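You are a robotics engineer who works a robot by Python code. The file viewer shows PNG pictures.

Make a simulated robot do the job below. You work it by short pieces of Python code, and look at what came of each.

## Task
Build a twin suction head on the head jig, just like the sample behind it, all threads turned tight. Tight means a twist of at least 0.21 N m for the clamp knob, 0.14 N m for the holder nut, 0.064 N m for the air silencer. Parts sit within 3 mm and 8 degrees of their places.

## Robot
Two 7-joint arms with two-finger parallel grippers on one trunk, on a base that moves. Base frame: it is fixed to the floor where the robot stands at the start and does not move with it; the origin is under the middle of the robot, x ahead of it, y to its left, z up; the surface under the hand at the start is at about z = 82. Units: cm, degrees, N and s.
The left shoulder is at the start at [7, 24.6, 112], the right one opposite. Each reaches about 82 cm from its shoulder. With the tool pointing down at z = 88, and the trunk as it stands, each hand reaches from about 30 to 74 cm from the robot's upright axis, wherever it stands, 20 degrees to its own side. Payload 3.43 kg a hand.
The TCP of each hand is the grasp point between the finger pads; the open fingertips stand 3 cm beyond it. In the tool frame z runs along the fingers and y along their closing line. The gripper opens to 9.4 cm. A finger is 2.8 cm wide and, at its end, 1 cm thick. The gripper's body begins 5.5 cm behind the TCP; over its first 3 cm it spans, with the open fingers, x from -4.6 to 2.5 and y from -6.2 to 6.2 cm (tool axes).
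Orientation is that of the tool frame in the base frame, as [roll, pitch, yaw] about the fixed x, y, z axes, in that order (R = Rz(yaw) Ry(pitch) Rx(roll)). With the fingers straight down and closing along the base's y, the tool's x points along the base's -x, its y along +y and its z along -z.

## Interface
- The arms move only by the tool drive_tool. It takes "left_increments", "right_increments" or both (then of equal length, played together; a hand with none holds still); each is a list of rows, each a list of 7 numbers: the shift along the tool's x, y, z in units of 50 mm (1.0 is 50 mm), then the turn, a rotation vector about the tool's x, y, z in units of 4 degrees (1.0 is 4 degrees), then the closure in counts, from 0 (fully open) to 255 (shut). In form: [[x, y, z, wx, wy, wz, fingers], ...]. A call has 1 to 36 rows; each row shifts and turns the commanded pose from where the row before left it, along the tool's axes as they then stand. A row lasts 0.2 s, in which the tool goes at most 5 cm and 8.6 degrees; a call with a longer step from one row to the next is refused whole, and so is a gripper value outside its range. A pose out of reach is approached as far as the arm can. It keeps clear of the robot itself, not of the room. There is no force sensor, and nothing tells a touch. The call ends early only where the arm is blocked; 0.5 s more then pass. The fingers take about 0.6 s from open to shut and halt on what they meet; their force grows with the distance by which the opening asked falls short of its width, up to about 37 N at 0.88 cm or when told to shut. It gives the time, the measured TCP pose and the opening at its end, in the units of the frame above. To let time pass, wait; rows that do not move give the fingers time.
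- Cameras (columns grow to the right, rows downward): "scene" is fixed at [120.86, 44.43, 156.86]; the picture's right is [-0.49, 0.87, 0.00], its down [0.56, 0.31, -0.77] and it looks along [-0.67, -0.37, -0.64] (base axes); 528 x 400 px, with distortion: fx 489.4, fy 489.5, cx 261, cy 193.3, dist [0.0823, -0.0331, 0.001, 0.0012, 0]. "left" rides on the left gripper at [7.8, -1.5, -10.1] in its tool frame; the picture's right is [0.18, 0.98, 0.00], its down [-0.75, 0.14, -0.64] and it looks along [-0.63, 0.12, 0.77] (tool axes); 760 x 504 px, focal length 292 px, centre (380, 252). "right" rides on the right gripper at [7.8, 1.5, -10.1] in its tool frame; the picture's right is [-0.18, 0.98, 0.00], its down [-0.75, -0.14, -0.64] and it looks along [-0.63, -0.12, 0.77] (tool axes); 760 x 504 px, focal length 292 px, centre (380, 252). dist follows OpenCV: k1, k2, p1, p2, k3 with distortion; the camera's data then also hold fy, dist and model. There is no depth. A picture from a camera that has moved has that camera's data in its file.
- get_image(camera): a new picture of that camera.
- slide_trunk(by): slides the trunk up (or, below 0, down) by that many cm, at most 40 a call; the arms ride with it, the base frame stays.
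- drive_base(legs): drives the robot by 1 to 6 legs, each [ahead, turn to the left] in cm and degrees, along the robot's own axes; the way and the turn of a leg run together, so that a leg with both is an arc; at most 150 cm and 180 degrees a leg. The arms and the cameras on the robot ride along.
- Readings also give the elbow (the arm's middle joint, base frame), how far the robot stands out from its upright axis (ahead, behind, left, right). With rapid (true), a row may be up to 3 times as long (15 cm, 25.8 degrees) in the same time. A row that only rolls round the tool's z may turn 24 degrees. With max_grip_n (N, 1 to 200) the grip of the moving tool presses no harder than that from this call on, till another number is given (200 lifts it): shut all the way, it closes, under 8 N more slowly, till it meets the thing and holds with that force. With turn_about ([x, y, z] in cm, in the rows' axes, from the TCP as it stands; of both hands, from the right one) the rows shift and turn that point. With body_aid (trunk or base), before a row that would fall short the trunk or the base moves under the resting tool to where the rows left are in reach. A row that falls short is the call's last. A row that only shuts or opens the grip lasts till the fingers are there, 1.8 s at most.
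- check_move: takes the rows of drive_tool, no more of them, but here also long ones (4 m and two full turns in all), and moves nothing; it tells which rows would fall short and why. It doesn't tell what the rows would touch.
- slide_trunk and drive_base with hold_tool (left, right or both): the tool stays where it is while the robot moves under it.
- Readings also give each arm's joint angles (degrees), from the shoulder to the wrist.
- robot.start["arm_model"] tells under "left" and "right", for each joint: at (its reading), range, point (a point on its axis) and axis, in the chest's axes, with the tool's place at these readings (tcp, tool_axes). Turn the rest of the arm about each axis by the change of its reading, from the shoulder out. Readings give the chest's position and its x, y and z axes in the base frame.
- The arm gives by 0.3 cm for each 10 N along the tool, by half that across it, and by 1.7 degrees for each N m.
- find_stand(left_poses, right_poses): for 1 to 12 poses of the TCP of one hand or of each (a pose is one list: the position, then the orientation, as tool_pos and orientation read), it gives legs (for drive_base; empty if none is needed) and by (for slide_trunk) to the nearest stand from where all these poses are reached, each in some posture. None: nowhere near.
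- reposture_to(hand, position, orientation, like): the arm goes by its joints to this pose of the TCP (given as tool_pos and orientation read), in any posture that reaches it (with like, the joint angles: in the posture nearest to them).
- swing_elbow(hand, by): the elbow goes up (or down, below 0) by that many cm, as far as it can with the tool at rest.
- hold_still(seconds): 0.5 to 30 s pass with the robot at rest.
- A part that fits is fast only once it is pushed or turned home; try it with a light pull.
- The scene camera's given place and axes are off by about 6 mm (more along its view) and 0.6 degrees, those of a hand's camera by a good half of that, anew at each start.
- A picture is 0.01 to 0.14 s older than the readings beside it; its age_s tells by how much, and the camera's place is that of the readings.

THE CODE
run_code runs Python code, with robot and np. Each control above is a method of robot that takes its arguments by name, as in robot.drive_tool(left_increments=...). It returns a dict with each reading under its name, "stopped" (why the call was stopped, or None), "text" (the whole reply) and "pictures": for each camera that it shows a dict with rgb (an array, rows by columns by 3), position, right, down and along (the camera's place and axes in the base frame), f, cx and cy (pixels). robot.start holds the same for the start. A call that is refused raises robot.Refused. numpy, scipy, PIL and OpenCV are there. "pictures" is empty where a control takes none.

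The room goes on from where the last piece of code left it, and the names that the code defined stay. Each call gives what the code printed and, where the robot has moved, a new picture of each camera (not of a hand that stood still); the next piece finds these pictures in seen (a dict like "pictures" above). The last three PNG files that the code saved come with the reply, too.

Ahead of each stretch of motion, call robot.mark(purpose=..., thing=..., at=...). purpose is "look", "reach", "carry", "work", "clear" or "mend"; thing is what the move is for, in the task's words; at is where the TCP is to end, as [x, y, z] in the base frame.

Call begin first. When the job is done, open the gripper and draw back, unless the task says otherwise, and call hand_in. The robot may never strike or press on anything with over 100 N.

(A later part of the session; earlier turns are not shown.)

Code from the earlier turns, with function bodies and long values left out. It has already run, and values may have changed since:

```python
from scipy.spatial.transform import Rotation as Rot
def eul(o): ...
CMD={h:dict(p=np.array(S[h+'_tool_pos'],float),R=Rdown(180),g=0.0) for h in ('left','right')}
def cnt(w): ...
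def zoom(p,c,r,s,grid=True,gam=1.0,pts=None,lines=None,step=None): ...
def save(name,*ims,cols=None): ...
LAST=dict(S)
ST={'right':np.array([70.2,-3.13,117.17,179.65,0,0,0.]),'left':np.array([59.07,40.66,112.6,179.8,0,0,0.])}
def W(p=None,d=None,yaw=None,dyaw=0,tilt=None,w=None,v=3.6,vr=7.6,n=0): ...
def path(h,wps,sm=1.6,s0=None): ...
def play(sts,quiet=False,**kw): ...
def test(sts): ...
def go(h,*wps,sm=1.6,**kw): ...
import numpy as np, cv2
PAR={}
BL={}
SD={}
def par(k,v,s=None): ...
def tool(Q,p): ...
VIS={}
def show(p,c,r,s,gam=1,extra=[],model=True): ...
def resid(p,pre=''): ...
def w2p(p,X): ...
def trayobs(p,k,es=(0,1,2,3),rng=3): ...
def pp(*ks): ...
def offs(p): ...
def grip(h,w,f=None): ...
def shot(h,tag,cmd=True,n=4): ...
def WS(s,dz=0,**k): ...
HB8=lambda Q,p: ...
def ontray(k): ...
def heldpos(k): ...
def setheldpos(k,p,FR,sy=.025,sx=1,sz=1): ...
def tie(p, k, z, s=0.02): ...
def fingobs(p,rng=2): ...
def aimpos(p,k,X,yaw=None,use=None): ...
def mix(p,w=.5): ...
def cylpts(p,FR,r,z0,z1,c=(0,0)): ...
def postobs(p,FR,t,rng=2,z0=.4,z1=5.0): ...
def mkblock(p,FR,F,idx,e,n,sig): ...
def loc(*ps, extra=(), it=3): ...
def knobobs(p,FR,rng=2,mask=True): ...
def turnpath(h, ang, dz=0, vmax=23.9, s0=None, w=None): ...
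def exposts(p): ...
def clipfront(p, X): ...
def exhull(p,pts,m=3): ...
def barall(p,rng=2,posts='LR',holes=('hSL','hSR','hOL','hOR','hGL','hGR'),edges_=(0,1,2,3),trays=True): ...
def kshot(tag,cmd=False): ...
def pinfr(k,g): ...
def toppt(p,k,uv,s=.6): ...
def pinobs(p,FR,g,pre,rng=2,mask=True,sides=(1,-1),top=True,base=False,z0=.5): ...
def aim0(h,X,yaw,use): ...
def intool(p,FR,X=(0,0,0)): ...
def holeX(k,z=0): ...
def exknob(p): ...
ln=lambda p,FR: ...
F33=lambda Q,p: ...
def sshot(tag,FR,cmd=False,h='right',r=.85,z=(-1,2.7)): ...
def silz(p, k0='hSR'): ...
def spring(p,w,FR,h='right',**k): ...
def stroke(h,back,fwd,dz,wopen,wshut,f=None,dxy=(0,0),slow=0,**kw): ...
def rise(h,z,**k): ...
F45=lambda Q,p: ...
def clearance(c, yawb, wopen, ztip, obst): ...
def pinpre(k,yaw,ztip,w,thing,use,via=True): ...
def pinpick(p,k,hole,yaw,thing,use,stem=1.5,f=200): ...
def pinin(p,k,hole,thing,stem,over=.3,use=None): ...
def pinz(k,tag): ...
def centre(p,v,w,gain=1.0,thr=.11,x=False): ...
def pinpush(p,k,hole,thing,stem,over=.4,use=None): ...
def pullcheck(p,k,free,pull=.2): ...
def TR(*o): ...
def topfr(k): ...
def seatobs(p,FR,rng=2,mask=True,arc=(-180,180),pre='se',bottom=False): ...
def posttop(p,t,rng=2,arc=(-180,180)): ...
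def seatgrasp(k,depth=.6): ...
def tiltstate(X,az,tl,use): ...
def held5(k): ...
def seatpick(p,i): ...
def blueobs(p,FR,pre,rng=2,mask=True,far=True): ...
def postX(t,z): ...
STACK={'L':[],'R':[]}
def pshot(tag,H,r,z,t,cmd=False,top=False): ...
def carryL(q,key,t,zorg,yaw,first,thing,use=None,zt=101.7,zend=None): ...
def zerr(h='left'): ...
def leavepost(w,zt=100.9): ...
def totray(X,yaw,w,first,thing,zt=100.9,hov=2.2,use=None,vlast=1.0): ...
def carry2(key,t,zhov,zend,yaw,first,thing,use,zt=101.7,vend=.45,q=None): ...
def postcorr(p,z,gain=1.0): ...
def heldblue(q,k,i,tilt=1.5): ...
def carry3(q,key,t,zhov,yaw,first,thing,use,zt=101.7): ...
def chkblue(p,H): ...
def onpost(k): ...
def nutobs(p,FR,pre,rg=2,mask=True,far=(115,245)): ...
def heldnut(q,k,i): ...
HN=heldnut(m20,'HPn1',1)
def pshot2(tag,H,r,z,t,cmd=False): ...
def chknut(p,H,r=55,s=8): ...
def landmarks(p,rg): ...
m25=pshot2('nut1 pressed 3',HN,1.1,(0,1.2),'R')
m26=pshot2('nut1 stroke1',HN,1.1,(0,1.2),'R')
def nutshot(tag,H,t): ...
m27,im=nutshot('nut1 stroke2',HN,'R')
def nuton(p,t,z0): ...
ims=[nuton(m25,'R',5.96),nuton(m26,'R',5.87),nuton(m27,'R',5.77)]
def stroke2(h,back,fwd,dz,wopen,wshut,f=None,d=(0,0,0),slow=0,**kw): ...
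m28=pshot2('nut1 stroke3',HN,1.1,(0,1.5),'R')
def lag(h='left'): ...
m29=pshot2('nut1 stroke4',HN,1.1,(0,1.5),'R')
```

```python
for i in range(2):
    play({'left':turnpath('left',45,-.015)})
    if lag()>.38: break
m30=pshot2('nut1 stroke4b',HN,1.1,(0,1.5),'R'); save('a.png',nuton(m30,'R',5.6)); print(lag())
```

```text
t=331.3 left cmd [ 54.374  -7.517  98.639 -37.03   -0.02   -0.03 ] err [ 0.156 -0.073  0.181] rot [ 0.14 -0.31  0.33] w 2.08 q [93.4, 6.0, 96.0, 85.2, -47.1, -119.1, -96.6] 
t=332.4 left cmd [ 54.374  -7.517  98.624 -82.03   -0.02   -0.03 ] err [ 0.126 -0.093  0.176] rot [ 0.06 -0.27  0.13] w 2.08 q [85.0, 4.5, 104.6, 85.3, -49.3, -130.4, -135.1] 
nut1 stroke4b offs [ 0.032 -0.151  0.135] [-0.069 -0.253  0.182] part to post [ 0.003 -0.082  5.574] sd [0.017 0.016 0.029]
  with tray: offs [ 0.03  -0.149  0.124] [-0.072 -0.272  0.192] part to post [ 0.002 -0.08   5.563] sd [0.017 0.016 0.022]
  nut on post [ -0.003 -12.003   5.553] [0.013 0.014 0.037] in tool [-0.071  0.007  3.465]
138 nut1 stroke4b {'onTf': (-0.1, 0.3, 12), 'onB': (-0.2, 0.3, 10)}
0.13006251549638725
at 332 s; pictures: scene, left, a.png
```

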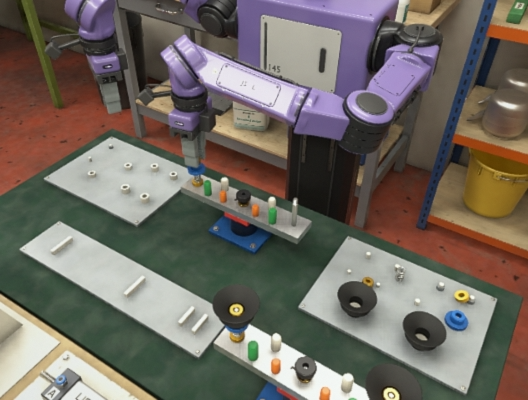

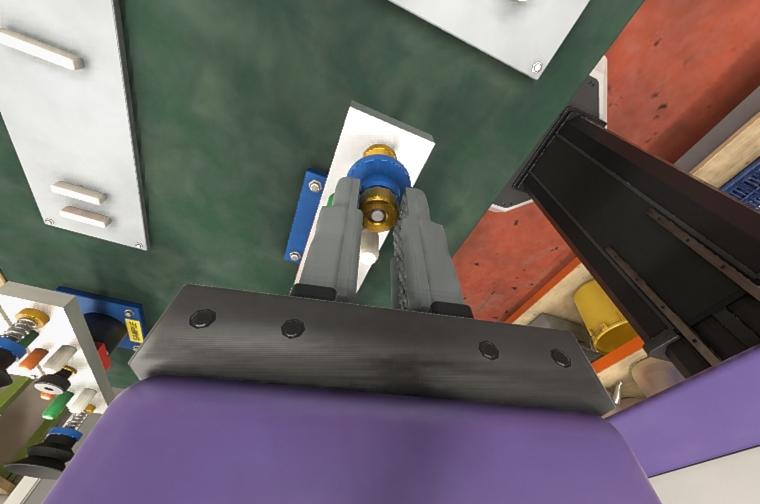

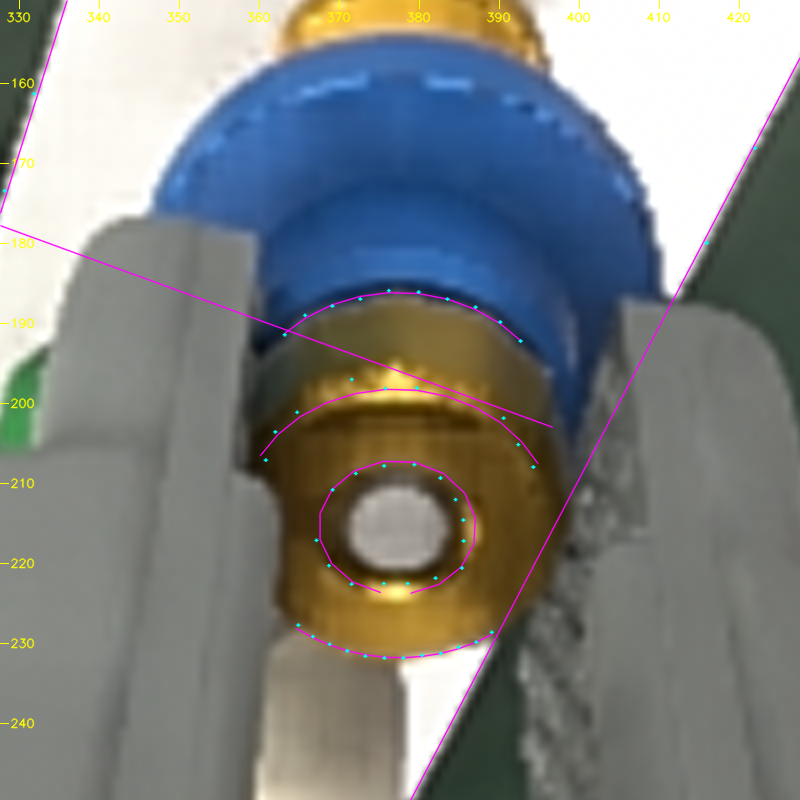

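```python
stroke2('left',240,50,-.015,2.9,1.2,f=22,d=(0,0,0))
for i in range(3):
    if lag()>.38: break
    play({'left':turnpath('left',47,-.015)})
m31=pshot2('nut1 stroke5',HN,1.1,(0,1.5),'R'); save('a.png',nuton(m31,'R',5.55)); print(lag())
```

```text
t=337.3 left cmd [ 54.374  -7.517  98.609 107.97   -0.02   -0.03 ] err [ 0.046 -0.133  0.011] rot [ 0.08 -0.16 -0.17] w 2.06 q [118.0, 2.7, 69.2, 85.3, -33.3, -89.7, 28.2] 
t=338.7 left cmd [54.374 -7.517 98.594 60.97  -0.02  -0.03 ] err [ 0.036 -0.083  0.056] rot [-0.07  0.08 -0.17] w 2.05 q [109.3, 5.3, 78.7, 85.1, -39.3, -99.4, -11.8] 
t=340.0 left cmd [54.374 -7.517 98.579 13.97  -0.02  -0.03 ] err [0.116 0.017 0.161] rot [-0.08 -0.41  0.13] w 2.05 q [100.7, 6.5, 87.5, 85.6, -44.9, -108.5, -52.1] 
t=341.2 left cmd [ 54.374  -7.517  98.564 -33.03   -0.02   -0.03 ] err [ 0.126 -0.023  0.106] rot [-0.23 -0.17  0.23] w 2.05 q [93.0, 6.1, 95.9, 85.3, -47.6, -118.6, -93.0] 
nut1 stroke5 offs [ 0.086 -0.112  0.178] [-0.281 -0.14   0.285] part to post [ 0.058 -0.059  5.557] sd [0.014 0.011 0.014]
  with tray: offs [ 0.087 -0.116  0.164] [-0.256 -0.212  0.334] part to post [ 0.064 -0.061  5.543] sd [0.014 0.011 0.013]
  nut on post [  0.001 -12.002   5.602] [0.014 0.013 0.032] in tool [-0.078 -0.006  3.393]
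139 nut1 stroke5 {'onTf': (-0.1, 0.2, 12), 'onB': (-0.1, 0.4, 10)}
0.22970738705826144
at 341 s; pictures: scene, left, a.png
```

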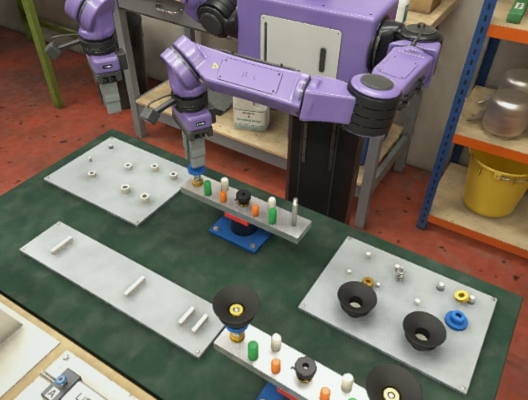

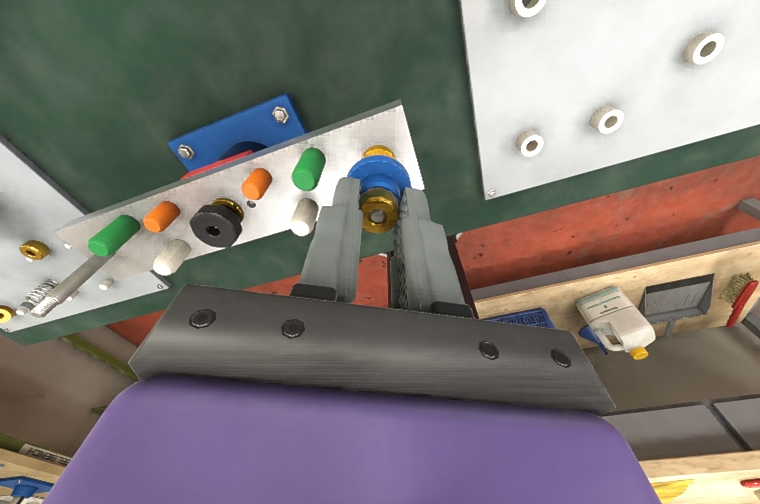

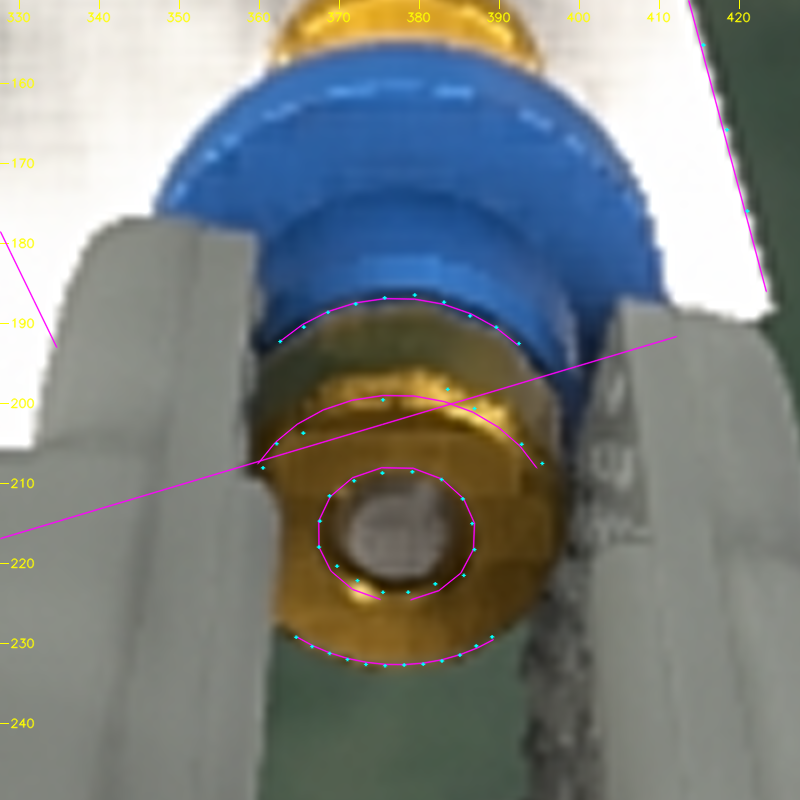

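```python
from scipy.ndimage import map_coordinates as mc
def nutphase(p,plot=None):
    F=onpost('zn%d'%p['id']); o,R=F(PAR,p); t,Rt=tool(PAR,p); ax=np.arctan2(Rt[1,0],Rt[0,0])
    im=p['rgb'].astype(float); ch=im[...,0]-im[...,2]; out=[]
    A=[];Rr=[];G=[]
    for (a0,a1,z,g) in((-48,48,.12,0),(138,222,1.07,1)):
        for a in np.arange(a0,a1,1.5):
            rr=np.linspace(.9,1.25,36); b=ax+np.radians(a)
            uv=w2p(p,o+np.c_[rr*np.cos(b),rr*np.sin(b),rr*0+z]); v=mc(ch,[uv[:,1],uv[:,0]],order=3)
            v=(v-v[-5:].mean())/(v[:5].mean()-v[-5:].mean()); A.append(a); Rr.append(rr[0]+np.clip(v,0,1).sum()*.01); G.append(g)
    A=np.radians(A);Rr=np.array(Rr);G=np.array(G); res={}
    for n in(10,12,14,16):
        cols=[]
        for g in(0,1):
            m=(G==g)*1.; x=A-np.pi*g; cols+=[m,m*x,m*x*x]
        M=np.array(cols+[np.cos(n*A),np.sin(n*A)]).T; c=np.linalg.lstsq(M,Rr,rcond=None)[0]
        res[n]=(round(np.hypot(*c[-2:]),4),round(np.degrees(np.arctan2(c[-1],c[-2]))/n,1))
    return res
for p in(m26,m27,m28,m29,m30,m31): print(p['tag'],nutphase(p))
save('a.png',*[zoom(p,(378,210),28,11) for p in(m29,m30,m31)])
```

```text
nut1 stroke1 {10: (np.float64(0.008), np.float64(12.4)), 12: (np.float64(0.0079), np.float64(9.3)), 14: (np.float64(0.0021), np.float64(7.3)), 16: (np.float64(0.0021), np.float64(-3.1))}
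nut1 stroke2 {10: (np.float64(0.0054), np.float64(11.1)), 12: (np.float64(0.008), np.float64(7.9)), 14: (np.float64(0.0041), np.float64(6.8)), 16: (np.float64(0.0016), np.float64(-6.5))}
nut1 stroke3 {10: (np.float64(0.0048), np.float64(12.1)), 12: (np.float64(0.0065), np.float64(9.5)), 14: (np.float64(0.0035), np.float64(8.4)), 16: (np.float64(0.0015), np.float64(-6.2))}
nut1 stroke4 {10: (np.float64(0.0026), np.float64(17.5)), 12: (np.float64(0.0046), np.float64(9.3)), 14: (np.float64(0.0032), np.float64(6.7)), 16: (np.float64(0.0012), np.float64(-6.1))}
nut1 stroke4b {10: (np.float64(0.0038), np.float64(8.6)), 12: (np.float64(0.0058), np.float64(10.0)), 14: (np.float64(0.0034), np.float64(10.5)), 16: (np.float64(0.001), np.float64(-7.4))}
nut1 stroke5 {10: (np.float64(0.0057), np.float64(2.6)), 12: (np.float64(0.0082), np.float64(1.3)), 14: (np.float64(0.0056), np.float64(0.2)), 16: (np.float64(0.0008), np.float64(-5.7))}
at 341 s; pictures: a.png
```

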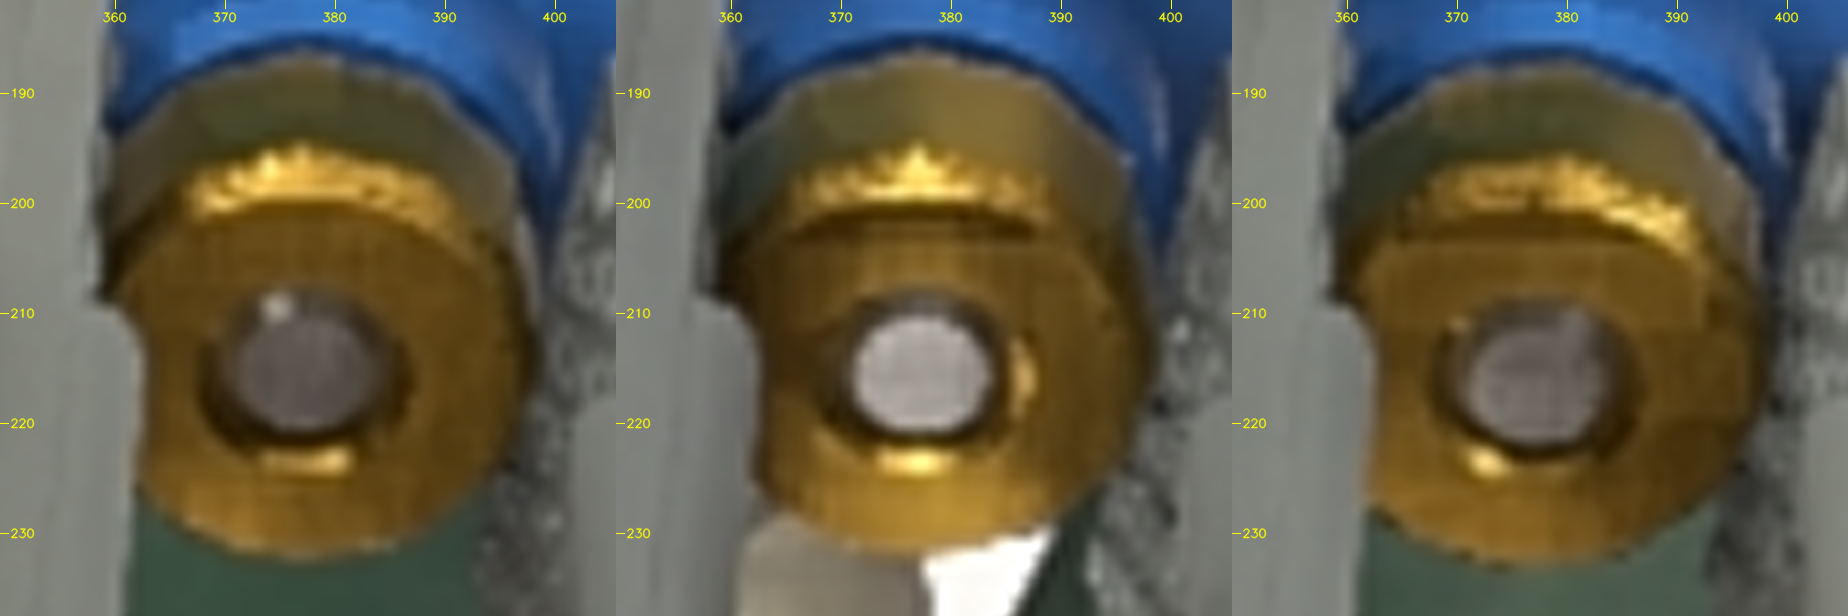

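```python
grip('left',1.15,f=30)
e=np.tile(ST['left'],(4,1)); e[:,3]-=17*np.array([.3,.62,.87,1]); play({'left':e})
m32=pshot2('nut1 final',HN,1.1,(0,1.5),'R'); im=nuton(m32,'R',5.58); print(lag(),nutphase(m32))
save('a.png',*[zoom(p,(378,210),28,11) for p in(m31,m32)])
```

```text
t=341.5 left cmd [ 54.374  -7.517  98.564 -33.03   -0.02   -0.03 ] err [ 0.136 -0.023  0.106] rot [-0.23 -0.17  0.13] w 2.07 q [93.0, 6.0, 95.9, 85.2, -47.5, -118.7, -93.1] 
t=342.8 left cmd [ 54.374  -7.517  98.564 -50.03   -0.02   -0.03 ] err [ 0.176 -0.083  0.166] rot [ 0.08 -0.05  0.53] w 2.07 q [90.2, 5.5, 98.9, 84.9, -48.3, -122.5, -107.6] 
nut1 final offs [ 0.123 -0.198  0.181] [-0.188 -0.046  0.596] part to post [ 0.091 -0.137  5.56 ] sd [0.014 0.013 0.019]
  with tray: offs [ 0.122 -0.199  0.165] [-0.182 -0.104  0.655] part to post [ 0.093 -0.137  5.544] sd [0.014 0.013 0.016]
  nut on post [ -0.001 -12.003   5.595] [0.014 0.013 0.033] in tool [-0.155 -0.011  3.401]
140 nut1 final {'onTf': (-0.2, 0.2, 12), 'onB': (-0.2, 0.3, 10)}
0.53003007205289 {10: (np.float64(0.004), np.float64(-12.9)), 12: (np.float64(0.0046), np.float64(-11.5)), 14: (np.float64(0.0038), np.float64(-10.9)), 16: (np.float64(0.002), np.float64(-10.7))}
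at 343 s; pictures: scene, left, a.png
```

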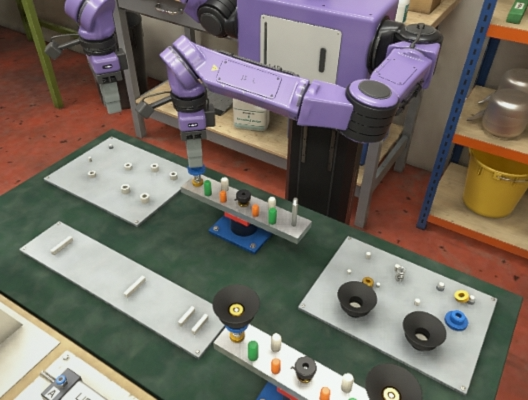

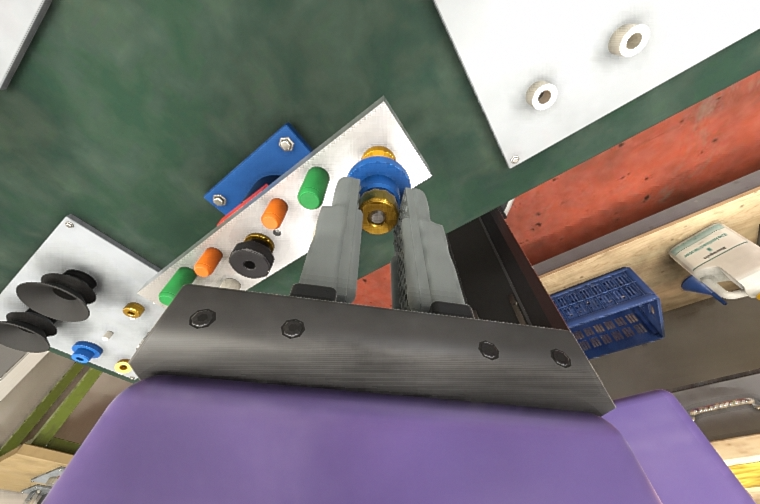

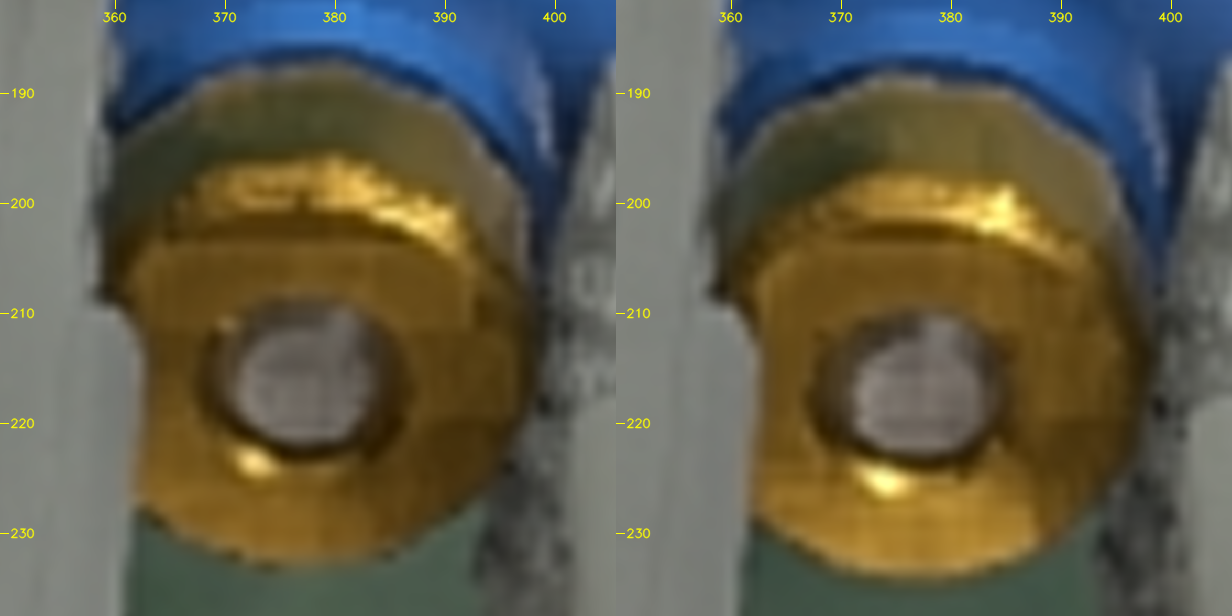

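```python
robot.mark(purpose='clear',thing='holder nut',at=[54.4,-7.5,101.8])
grip('left',3.2,f=200)
m33=pshot2('nut1 released',HN,1.1,(0,1.5),'R'); im=nuton(m33,'R',5.58)
sb=offs(m32)[1][2]-offs(m33)[1][2]; print('spring-back',sb,'->',sb/1.7,'N m',nutphase(m33))
save('a.png',im)
X,n,az,tl=seatgrasp('Pe2',.62); print(X,n,az,tl); pp('Pe2')
```

```text
t=343.3 left cmd [ 54.374  -7.517  98.564 -50.03   -0.02   -0.03 ] err [ 0.206 -0.093  0.156] rot [-0.13 -0.1  -0.07] w 3.17 q [90.1, 5.5, 99.0, 84.9, -48.3, -122.6, -108.1] 
nut1 released offs [ 0.16  -0.215  0.16 ] [-0.175 -0.043 -0.009] part to post [ 0.128 -0.15   5.539] sd [0.015 0.014 0.021]
  with tray: offs [ 0.156 -0.216  0.144] [-0.165 -0.089  0.027] part to post [ 0.127 -0.151  5.523] sd [0.015 0.014 0.018]
  nut on post [ -0.001 -12.005   5.584] [0.014 0.013 0.033] in tool [-0.187  0.009  3.392]
141 nut1 released {'onTf': (-0.1, 0.2, 12), 'onB': (-0.2, 0.4, 10)}
spring-back 0.6262977105785328 -> 0.36841041798737223 N m {10: (np.float64(0.0056), np.float64(-14.5)), 12: (np.float64(0.0079), np.float64(-12.2)), 14: (np.float64(0.0047), np.float64(-9.8)), 16: (np.float64(0.0014), np.float64(-1.9))}
[51.776 48.097 86.241] [ 0.037 -0.353  0.935] 96.03986401650363 [20.706  2.191]
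Pe2 [51.681 48.991 83.876 20.706  2.191] +- [0.005 0.009 0.023 0.791 0.521]
at 343 s; pictures: scene, left, a.png
```

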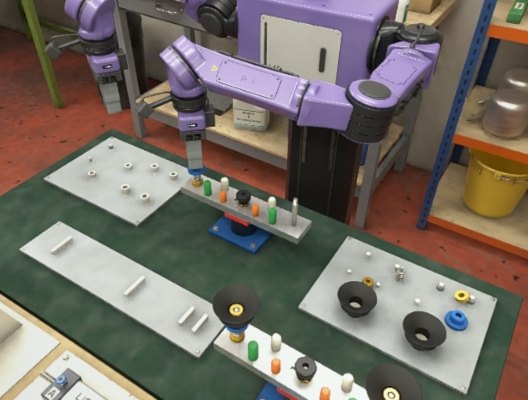

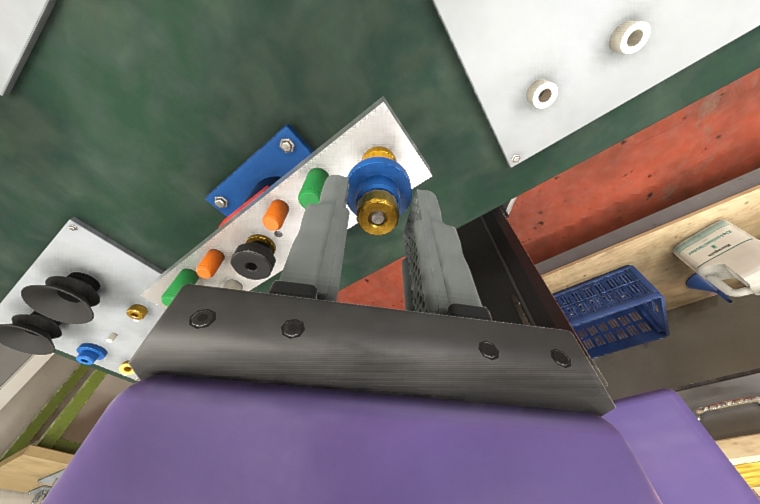

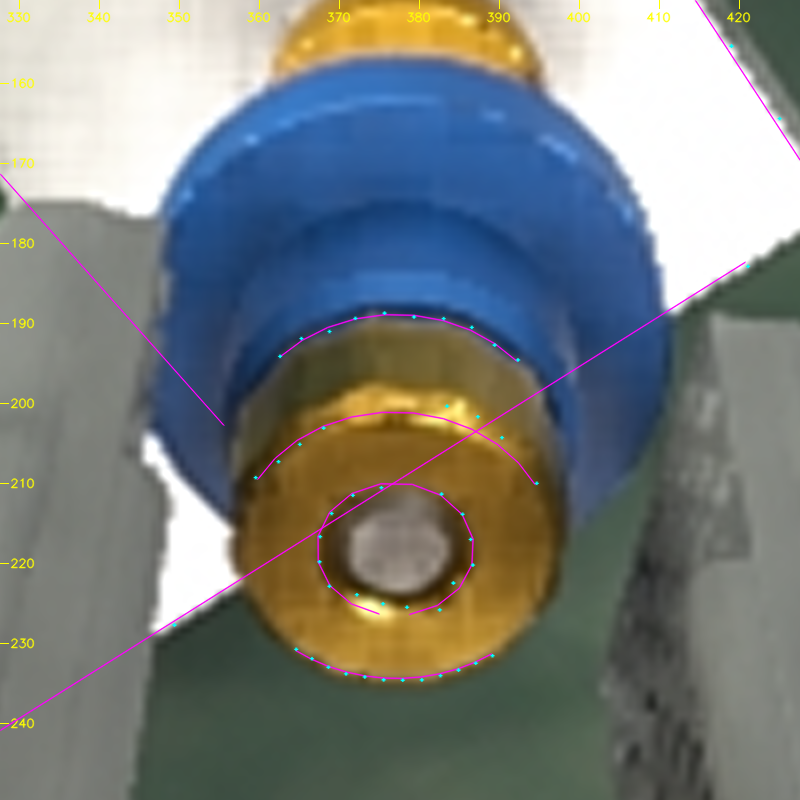

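```python
STACK['R']=[(1.25,0,.8),(.8,.8,3.6),(1.85,3.45,4.25),(1.22,4.2,5.6),(1.1,5.6,6.8)]
OT=(np.array([.09,.06,.02]),np.array([-.08,-.03,-.1]))
s=tiltstate(X+2.2*n,az,tl,OT); c=ST['left']
m1_=c[:3]+(s[:3]-c[:3])*((24-c[1])/(s[1]-c[1])); m1_[2]=101.4
pl=path('left',[rise('left',101.4,v=2.0),W(p=m1_,yaw=c[3]+(s[3]-c[3])*.68,w=3.4),W(p=s[:3]+3.5*n,yaw=s[3],tilt=s[4:6]),WS(s,v=1.5)])
print(len(pl),test({'left':pl}))
robot.mark(purpose='reach',thing='spring seat',at=list(X)); play({'left':pl})
m34=shot('left','seat2 hover')
for rg in(4,2):
    trayobs(m34,'trayL',rng=rg); blueobs(m34,ontray('Pb2'),'b2',rg); BL.pop((m34['id'],'b2F'),None); seatobs(m34,topfr('Pe2'),rg); loc(m34,extra=['Pe2'] if rg==2 else [])
print(offs(m34),intool(m34,topfr('Pe2')),SD['p%d'%m34['id']]); pp('Pe2'); resid(m34)
save('a.png',show(m34,(378,185),55,8))
```

```text
26 every row is in reach
t=349.0 left cmd [51.768 47.259 88.277 96.136 20.782  2.256] err [ 0.122 -0.089  0.093] rot [ 0.08  0.17 -0.17] w 3.42 q [106.6, 84.6, 63.1, 112.1, -73.0, -112.2, -18.4] 
(array([0.123, 0.008, 0.114]), array([-0.018,  0.102, -0.046])) [ 0.012 -0.018  4.834] [0.008 0.009 0.019 0.069 0.058 0.046]
Pe2 [51.679 48.991 83.879 21.069  2.325] +- [0.004 0.005 0.017 0.495 0.477]
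142 seat2 hover {'camread': (0.1, 0.4, 6), 'cmd': (0.4, 0.8, 6), 'trayL0': (-0.4, 0.2, 5), 'trayL1': (0.1, 0.2, 24), 'trayL2': (-0.2, 0.1, 5), 'b2I': (0.0, 0.4, 12), 'b2T': (-0.4, 0.2, 9), 'b2B': (2.7, 1.2, 5), 'seO': (0.3, 0.6, 26), 'seI': (-0.2, 0.5, 18)}
at 349 s; pictures: scene, left, a.png
```

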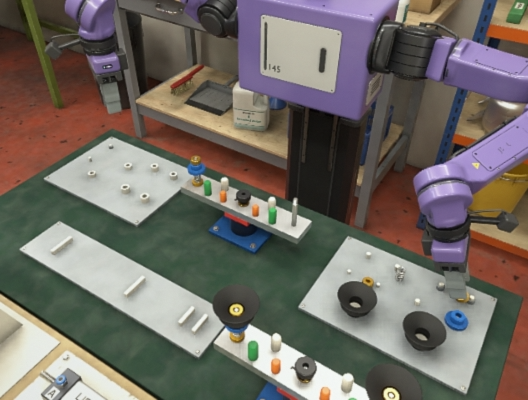

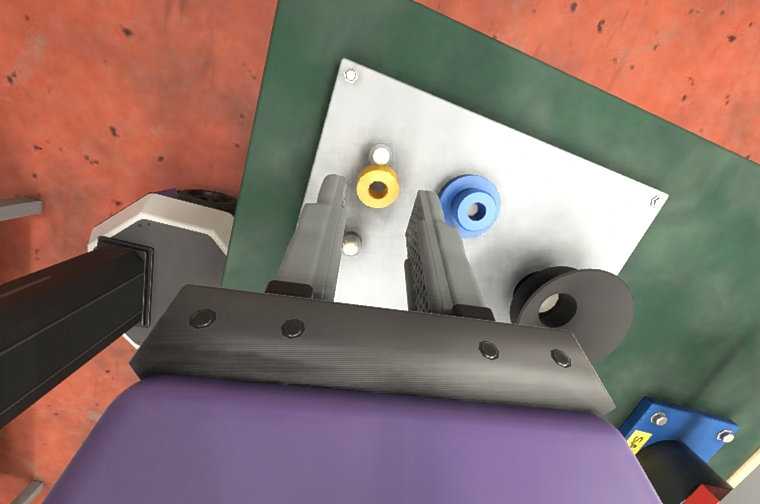

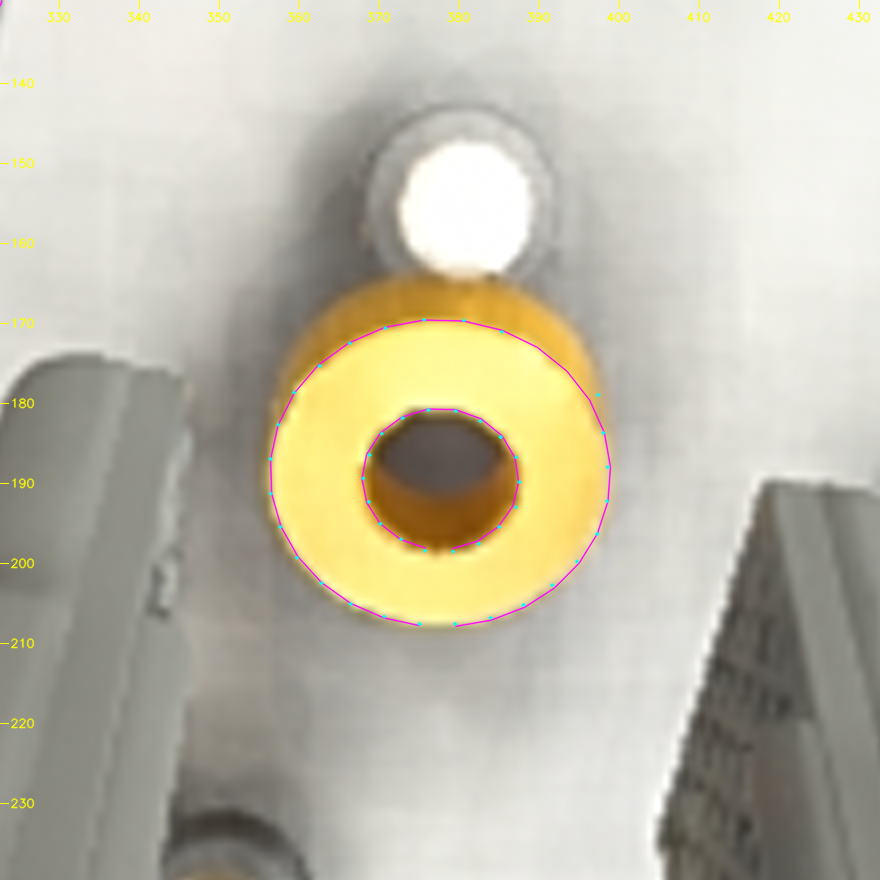

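```python
BL.pop((m34['id'],'b2B'),None); loc(m34)
m35=seatpick(m34,2)
```

```text
t=350.4 left cmd [51.656 48.074 86.122 96.368 21.087  2.248] err [ 0.144 -0.004 -0.042] rot [-0.11 -0.   -0.19] w 3.31 q [104.8, 84.6, 61.4, 110.9, -77.4, -107.0, -20.7] 
t=351.2 left cmd [51.656 48.074 86.122 96.368 21.087  2.248] err [ 0.164  0.006 -0.072] rot [-0.11 -0.   -0.19] w 2.25 q [104.7, 84.5, 61.4, 110.9, -77.4, -107.0, -20.7] 
(array([ 0.221, -0.019,  0.034]), array([-0.12 , -0.098, -0.181])) [ 0.069 -0.103  2.467]
HPe2 [ 0.032 -0.004  2.484 -0.232  1.725] +- [0.022 0.009 0.035 0.814 0.562]
143 seat2 gripped {'seO': (0.1, 0.1, 28), 'seI': (-0.5, 1.1, 18), 'seB': (0.2, 0.4, 10), 'seN': (-0.1, 0.7, 10)}
at 351 s; pictures: scene, left, a.png
```

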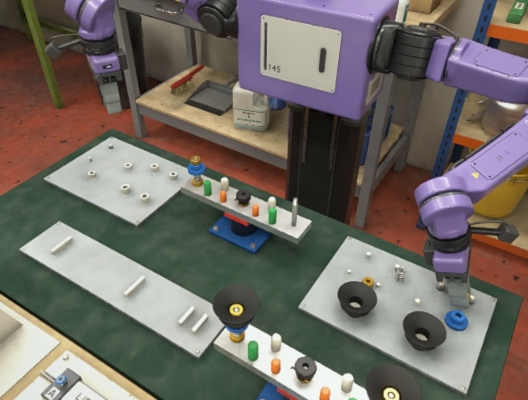

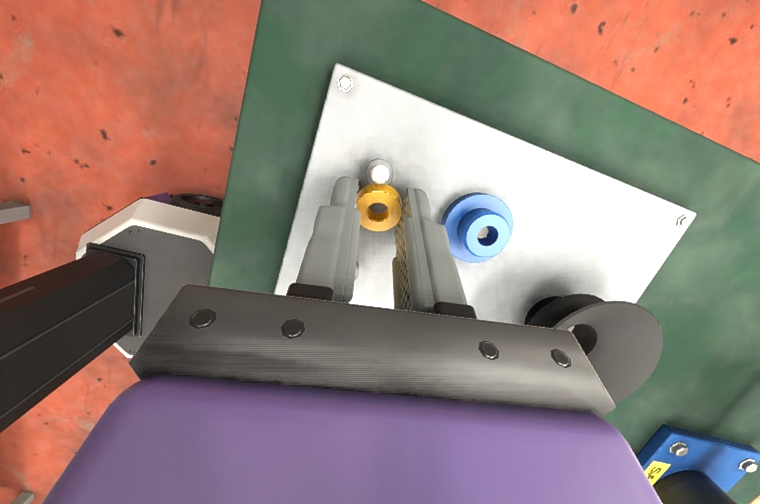

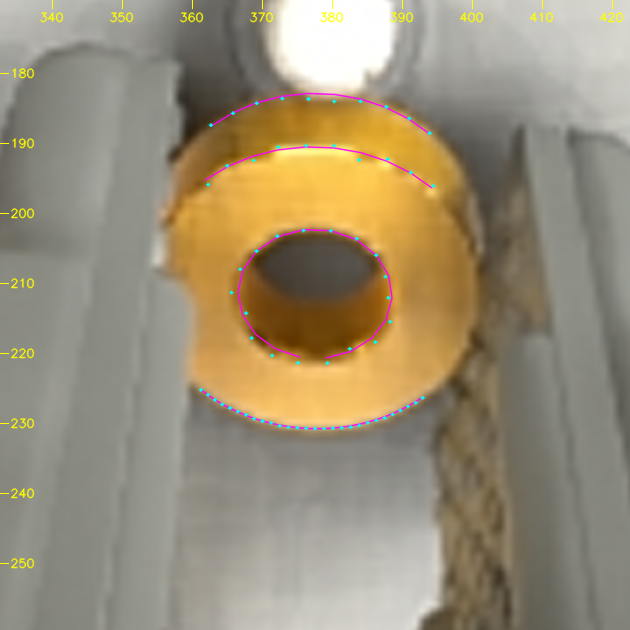

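```python
HE=held5('HPe2'); OL_POST=(np.array([.07,.03,.07]),np.array([-.05,0,-.05]))
X,n,az,tl=seatgrasp('Pe2',.62)
carry3(m35,'HPe2','L',7.85,100,[W(d=1.6*n,v=1.0),W(d=[0,-1.5,4.0],v=3)],'spring seat',OL_POST,zt=101.2)
m36=pshot2('seat2 hover',HE,1.25,(-.8,0),'L'); resid(m36)
def chkseat(p,H,inner=True):
    seatobs(p,H,2,mask=False,arc=(140,220),bottom=True); resid(p,'se'); im=show(p,(378,190),55,8)
    for k in('seO','seI','seB'): BL.pop((p['id'],k),None)
    return im
save('a.png',chkseat(m36,HE)); save('b.png',show(m36,(380,200),(380,200),2))
```

```text
17 every row is in reach
t=355.0 left cmd [ 55.761  16.301  99.992 100.05    0.05    0.   ] err [ 0.089 -0.131  0.068] rot [ 0.07 -0.08 -0.15] w 2.25 q [111.3, 47.8, 77.8, 110.1, -41.2, -107.7, 15.3] 
seat2 hover offs [ 0.04  -0.07   0.111] [ 0.197 -0.167  0.04 ] part to post [-0.018 -0.091  7.891] sd [0.011 0.017 0.023]
  with tray: offs [ 0.04  -0.072  0.112] [ 0.207 -0.172  0.036] part to post [-0.018 -0.092  7.892] sd [0.011 0.017 0.022]
144 seat2 hover {'camread': (0.1, 0.6, 6), 'barPL1': (0.1, 0.3, 10), 'barPL-1': (-0.0, 0.3, 10), 'barE0': (-0.1, 0.1, 7), 'barE1': (-0.4, 0.2, 8), 'barE2': (-0.3, 0.1, 7), 'jigE0': (-0.1, 0.6, 10), 'jigE1': (1.0, 0.1, 2), 'trayB0': (0.1, 0.0, 5), 'trayB1': (0.0, 0.1, 24), 'trayB2': (0.1, 0.1, 7), 'pfootL': (-0.1, 0.2, 8), 'tophOL': (0.3, 0.2, 6), 'topfhOL': (0.3, 0.4, 6), 'trayL2': (0.1, 0.1, 5), 'trayL3': (-0.3, 0.1, 15)}
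144 seat2 hover {'seO': (-1.8, 1.8, 28), 'seI': (-1.6, 1.0, 18), 'seB': (0.2, 0.2, 10)}
at 355 s; pictures: scene, left, a.png, b.png
```

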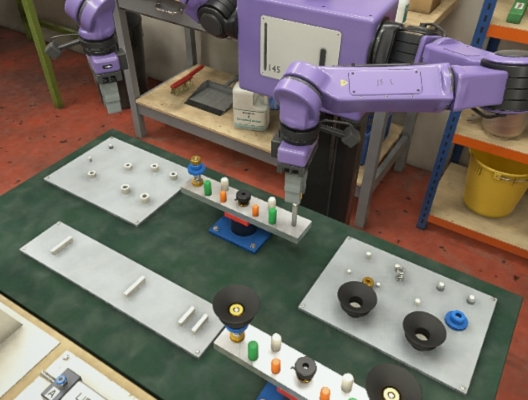

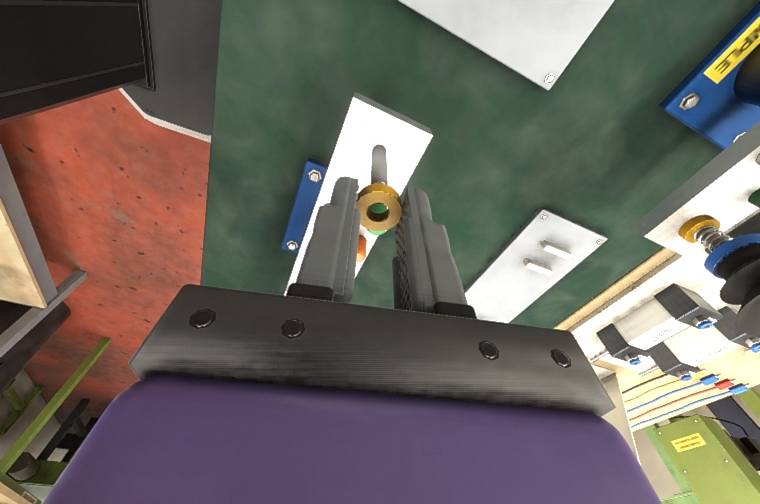

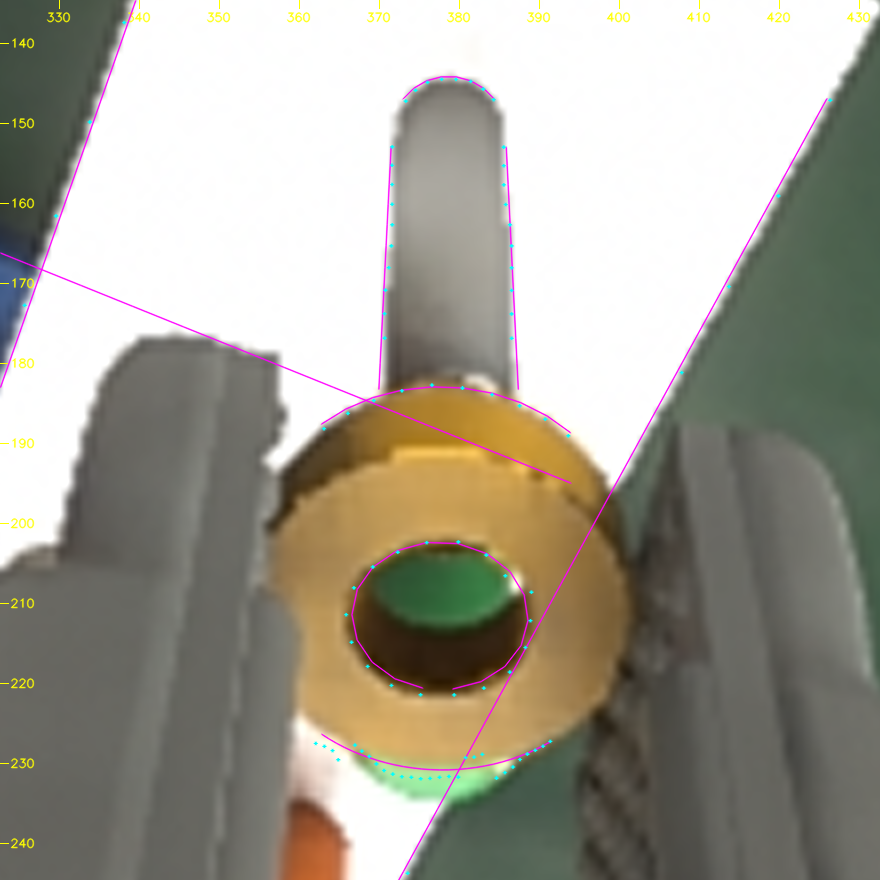

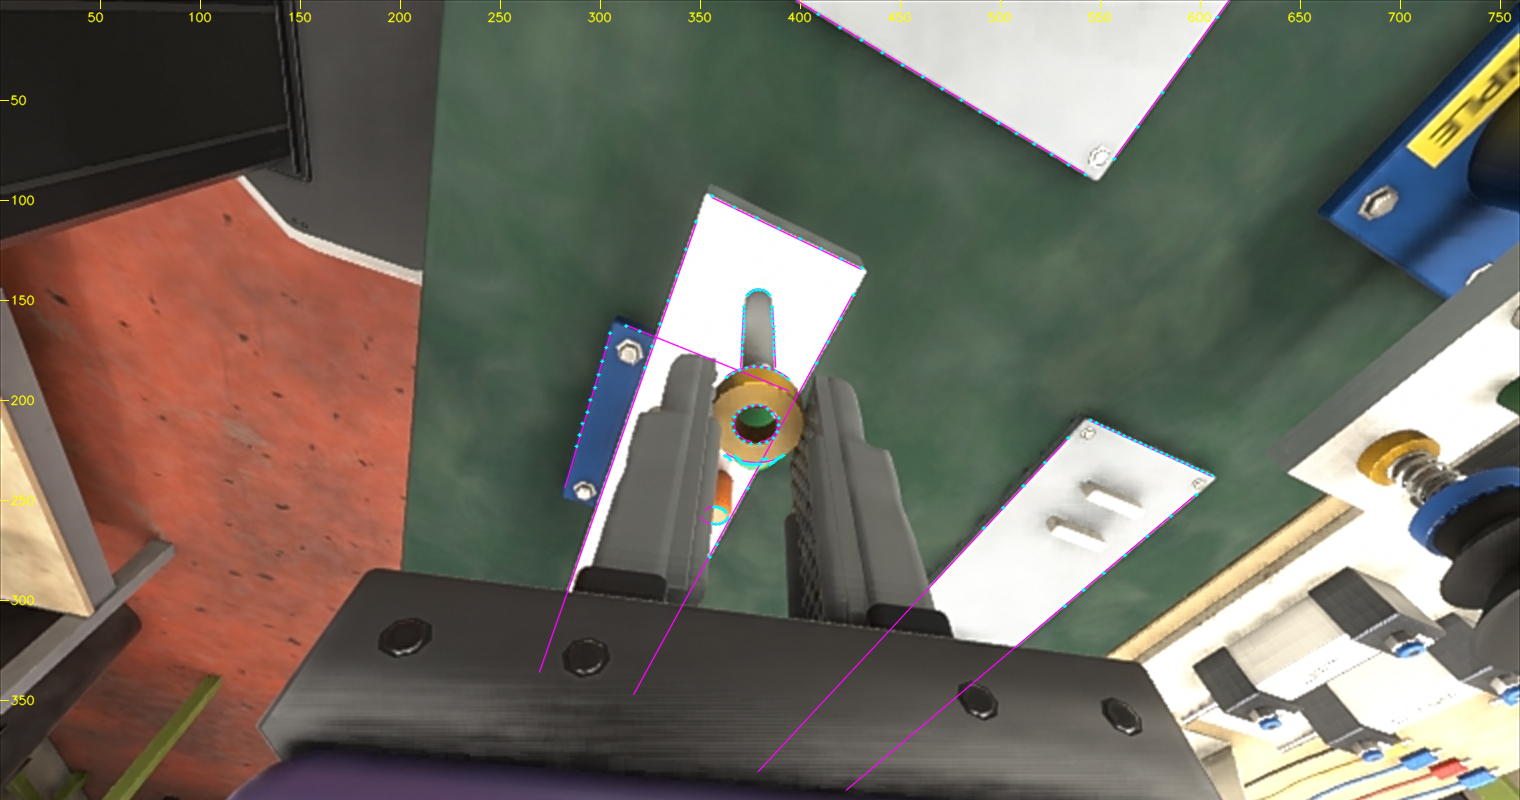

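```python
d=postcorr(m36,6.05,.85); print(d)
go('left',W(d=[d[0],d[1],-.25],n=1),W(d=[0,0,d[2]+.25],v=.4),sm=1.0)
m37=pshot2('seat2 past shoulder',HE,1.25,(-.8,0),'L')
save('a.png',chkseat(m37,HE))
```

```text
[ 0.02   0.077 -1.842]
t=356.7 left cmd [ 55.781  16.378  98.15  100.05    0.05    0.   ] err [ 0.009 -0.198  0.19 ] rot [ 0.07 -0.08 -0.15] w 2.25 q [109.6, 47.8, 76.9, 110.6, -44.2, -105.4, 14.5] 
seat2 past shoulder offs [ 0.055 -0.166  0.194] [ 0.279 -0.178  0.024] part to post [ 0.02  -0.103  6.132] sd [0.01  0.015 0.018]
  with tray: offs [ 0.055 -0.166  0.194] [ 0.282 -0.18   0.023] part to post [ 0.02  -0.103  6.132] sd [0.01  0.015 0.018]
145 seat2 past shoulder {'seO': (0.0, 0.8, 28), 'seI': (-1.7, 0.5, 14), 'seB': (0.1, 0.1, 10)}
at 357 s; pictures: scene, left, a.png
```

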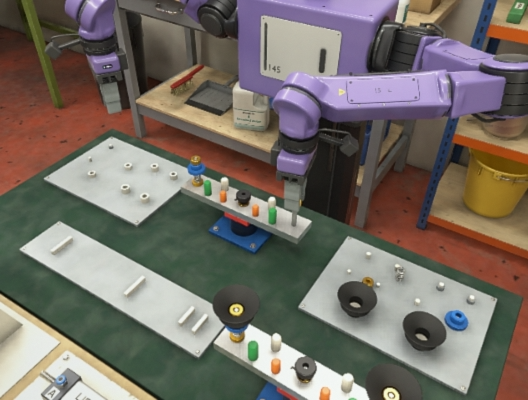

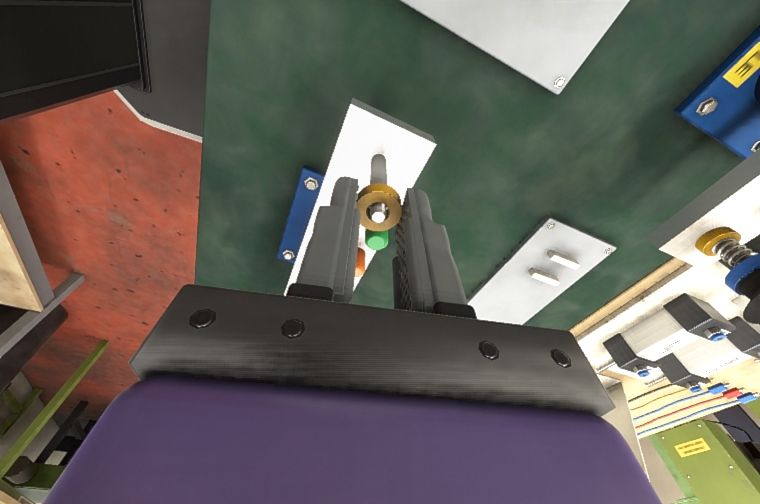

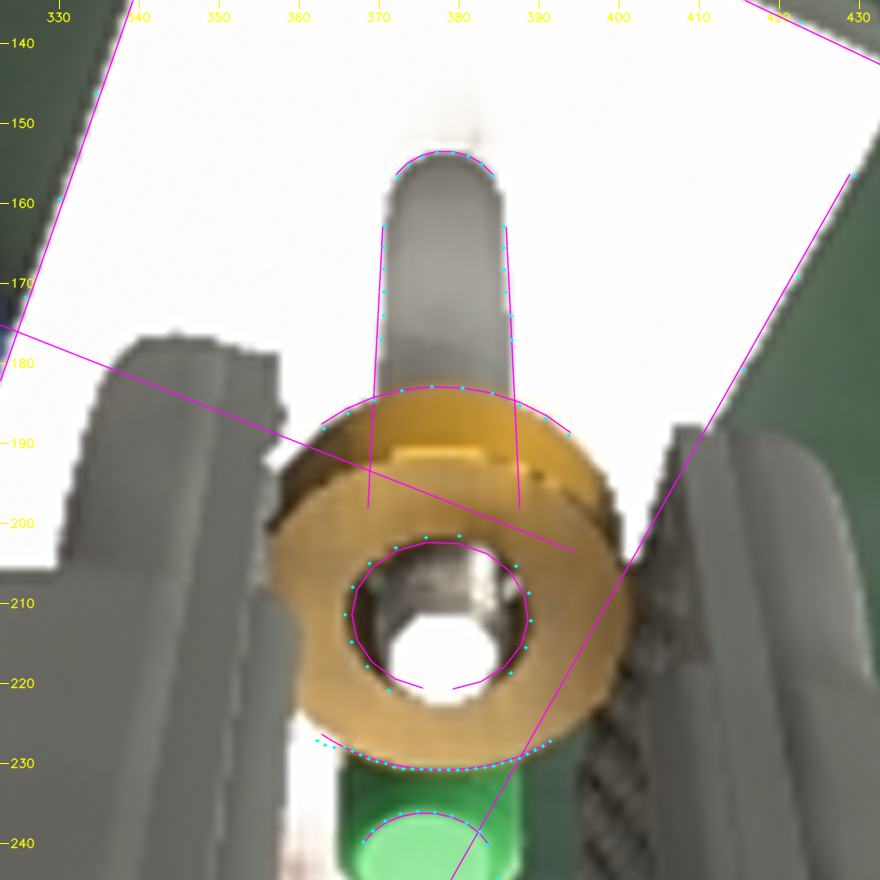

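```python
d=postcorr(m37,5.6,.9); print(d)
go('left',W(d=[d[0],d[1],-.03],n=1),W(d=[0,0,d[2]+.03],v=.3),sm=1.0)
m38=pshot2('seat2 on shank',HE,1.25,(-.8,0),'L')
save('a.png',chkseat(m38,HE))
if offs(m38)[0][2]<.3 and np.abs(m38['d'][:2]).max()<.09:
    d=postcorr(m38,.9,.6)
    go('left',W(d=[d[0],d[1],d[2]+.33],v=1.3),W(d=[0,0,-.33],v=.35),sm=1.0)
    m39=pshot2('seat2 down',HE,1.25,(-.8,0),'L'); save('b.png',chkseat(m39,HE))
```

```text
[-0.013  0.094 -0.532]
t=357.8 left cmd [ 55.768  16.472  97.618 100.05    0.05    0.   ] err [-0.078 -0.182  0.022] rot [ 0.05  0.02 -0.15] w 2.25 q [109.1, 48.1, 76.6, 110.9, -45.1, -104.6, 14.1] 
seat2 on shank offs [ 0.045 -0.156  0.14 ] [ 0.262 -0.158 -0.002] part to post [-0.009 -0.001  5.546] sd [0.011 0.015 0.018]
  with tray: offs [ 0.045 -0.157  0.14 ] [ 0.27  -0.162 -0.006] part to post [-0.009 -0.002  5.546] sd [0.011 0.015 0.017]
146 seat2 on shank {'seO': (0.3, 1.5, 28), 'seI': (-1.2, 1.4, 17), 'seB': (0.2, 0.2, 10)}
t=359.4 left cmd [ 55.773  16.472  92.972 100.05    0.05    0.   ] err [ 0.107 -0.192  0.208] rot [ 0.07 -0.08 -0.15] w 2.25 q [103.5, 48.3, 75.6, 111.6, -52.8, -99.6, 12.6] 
seat2 down offs [ 0.075 -0.147  0.173] [ 0.204 -0.145  0.022] part to post [0.03  0.008 0.933] sd [0.009 0.011 0.024]
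  with tray: offs [ 0.074 -0.146  0.171] [ 0.188 -0.139  0.029] part to post [0.029 0.009 0.931] sd [0.009 0.011 0.024]
147 seat2 down {'seO': (2.3, 3.1, 15), 'seI': (-2.1, 1.1, 12), 'seB': (0.7, 0.4, 10)}
at 359 s; pictures: scene, left, a.png, b.png
```

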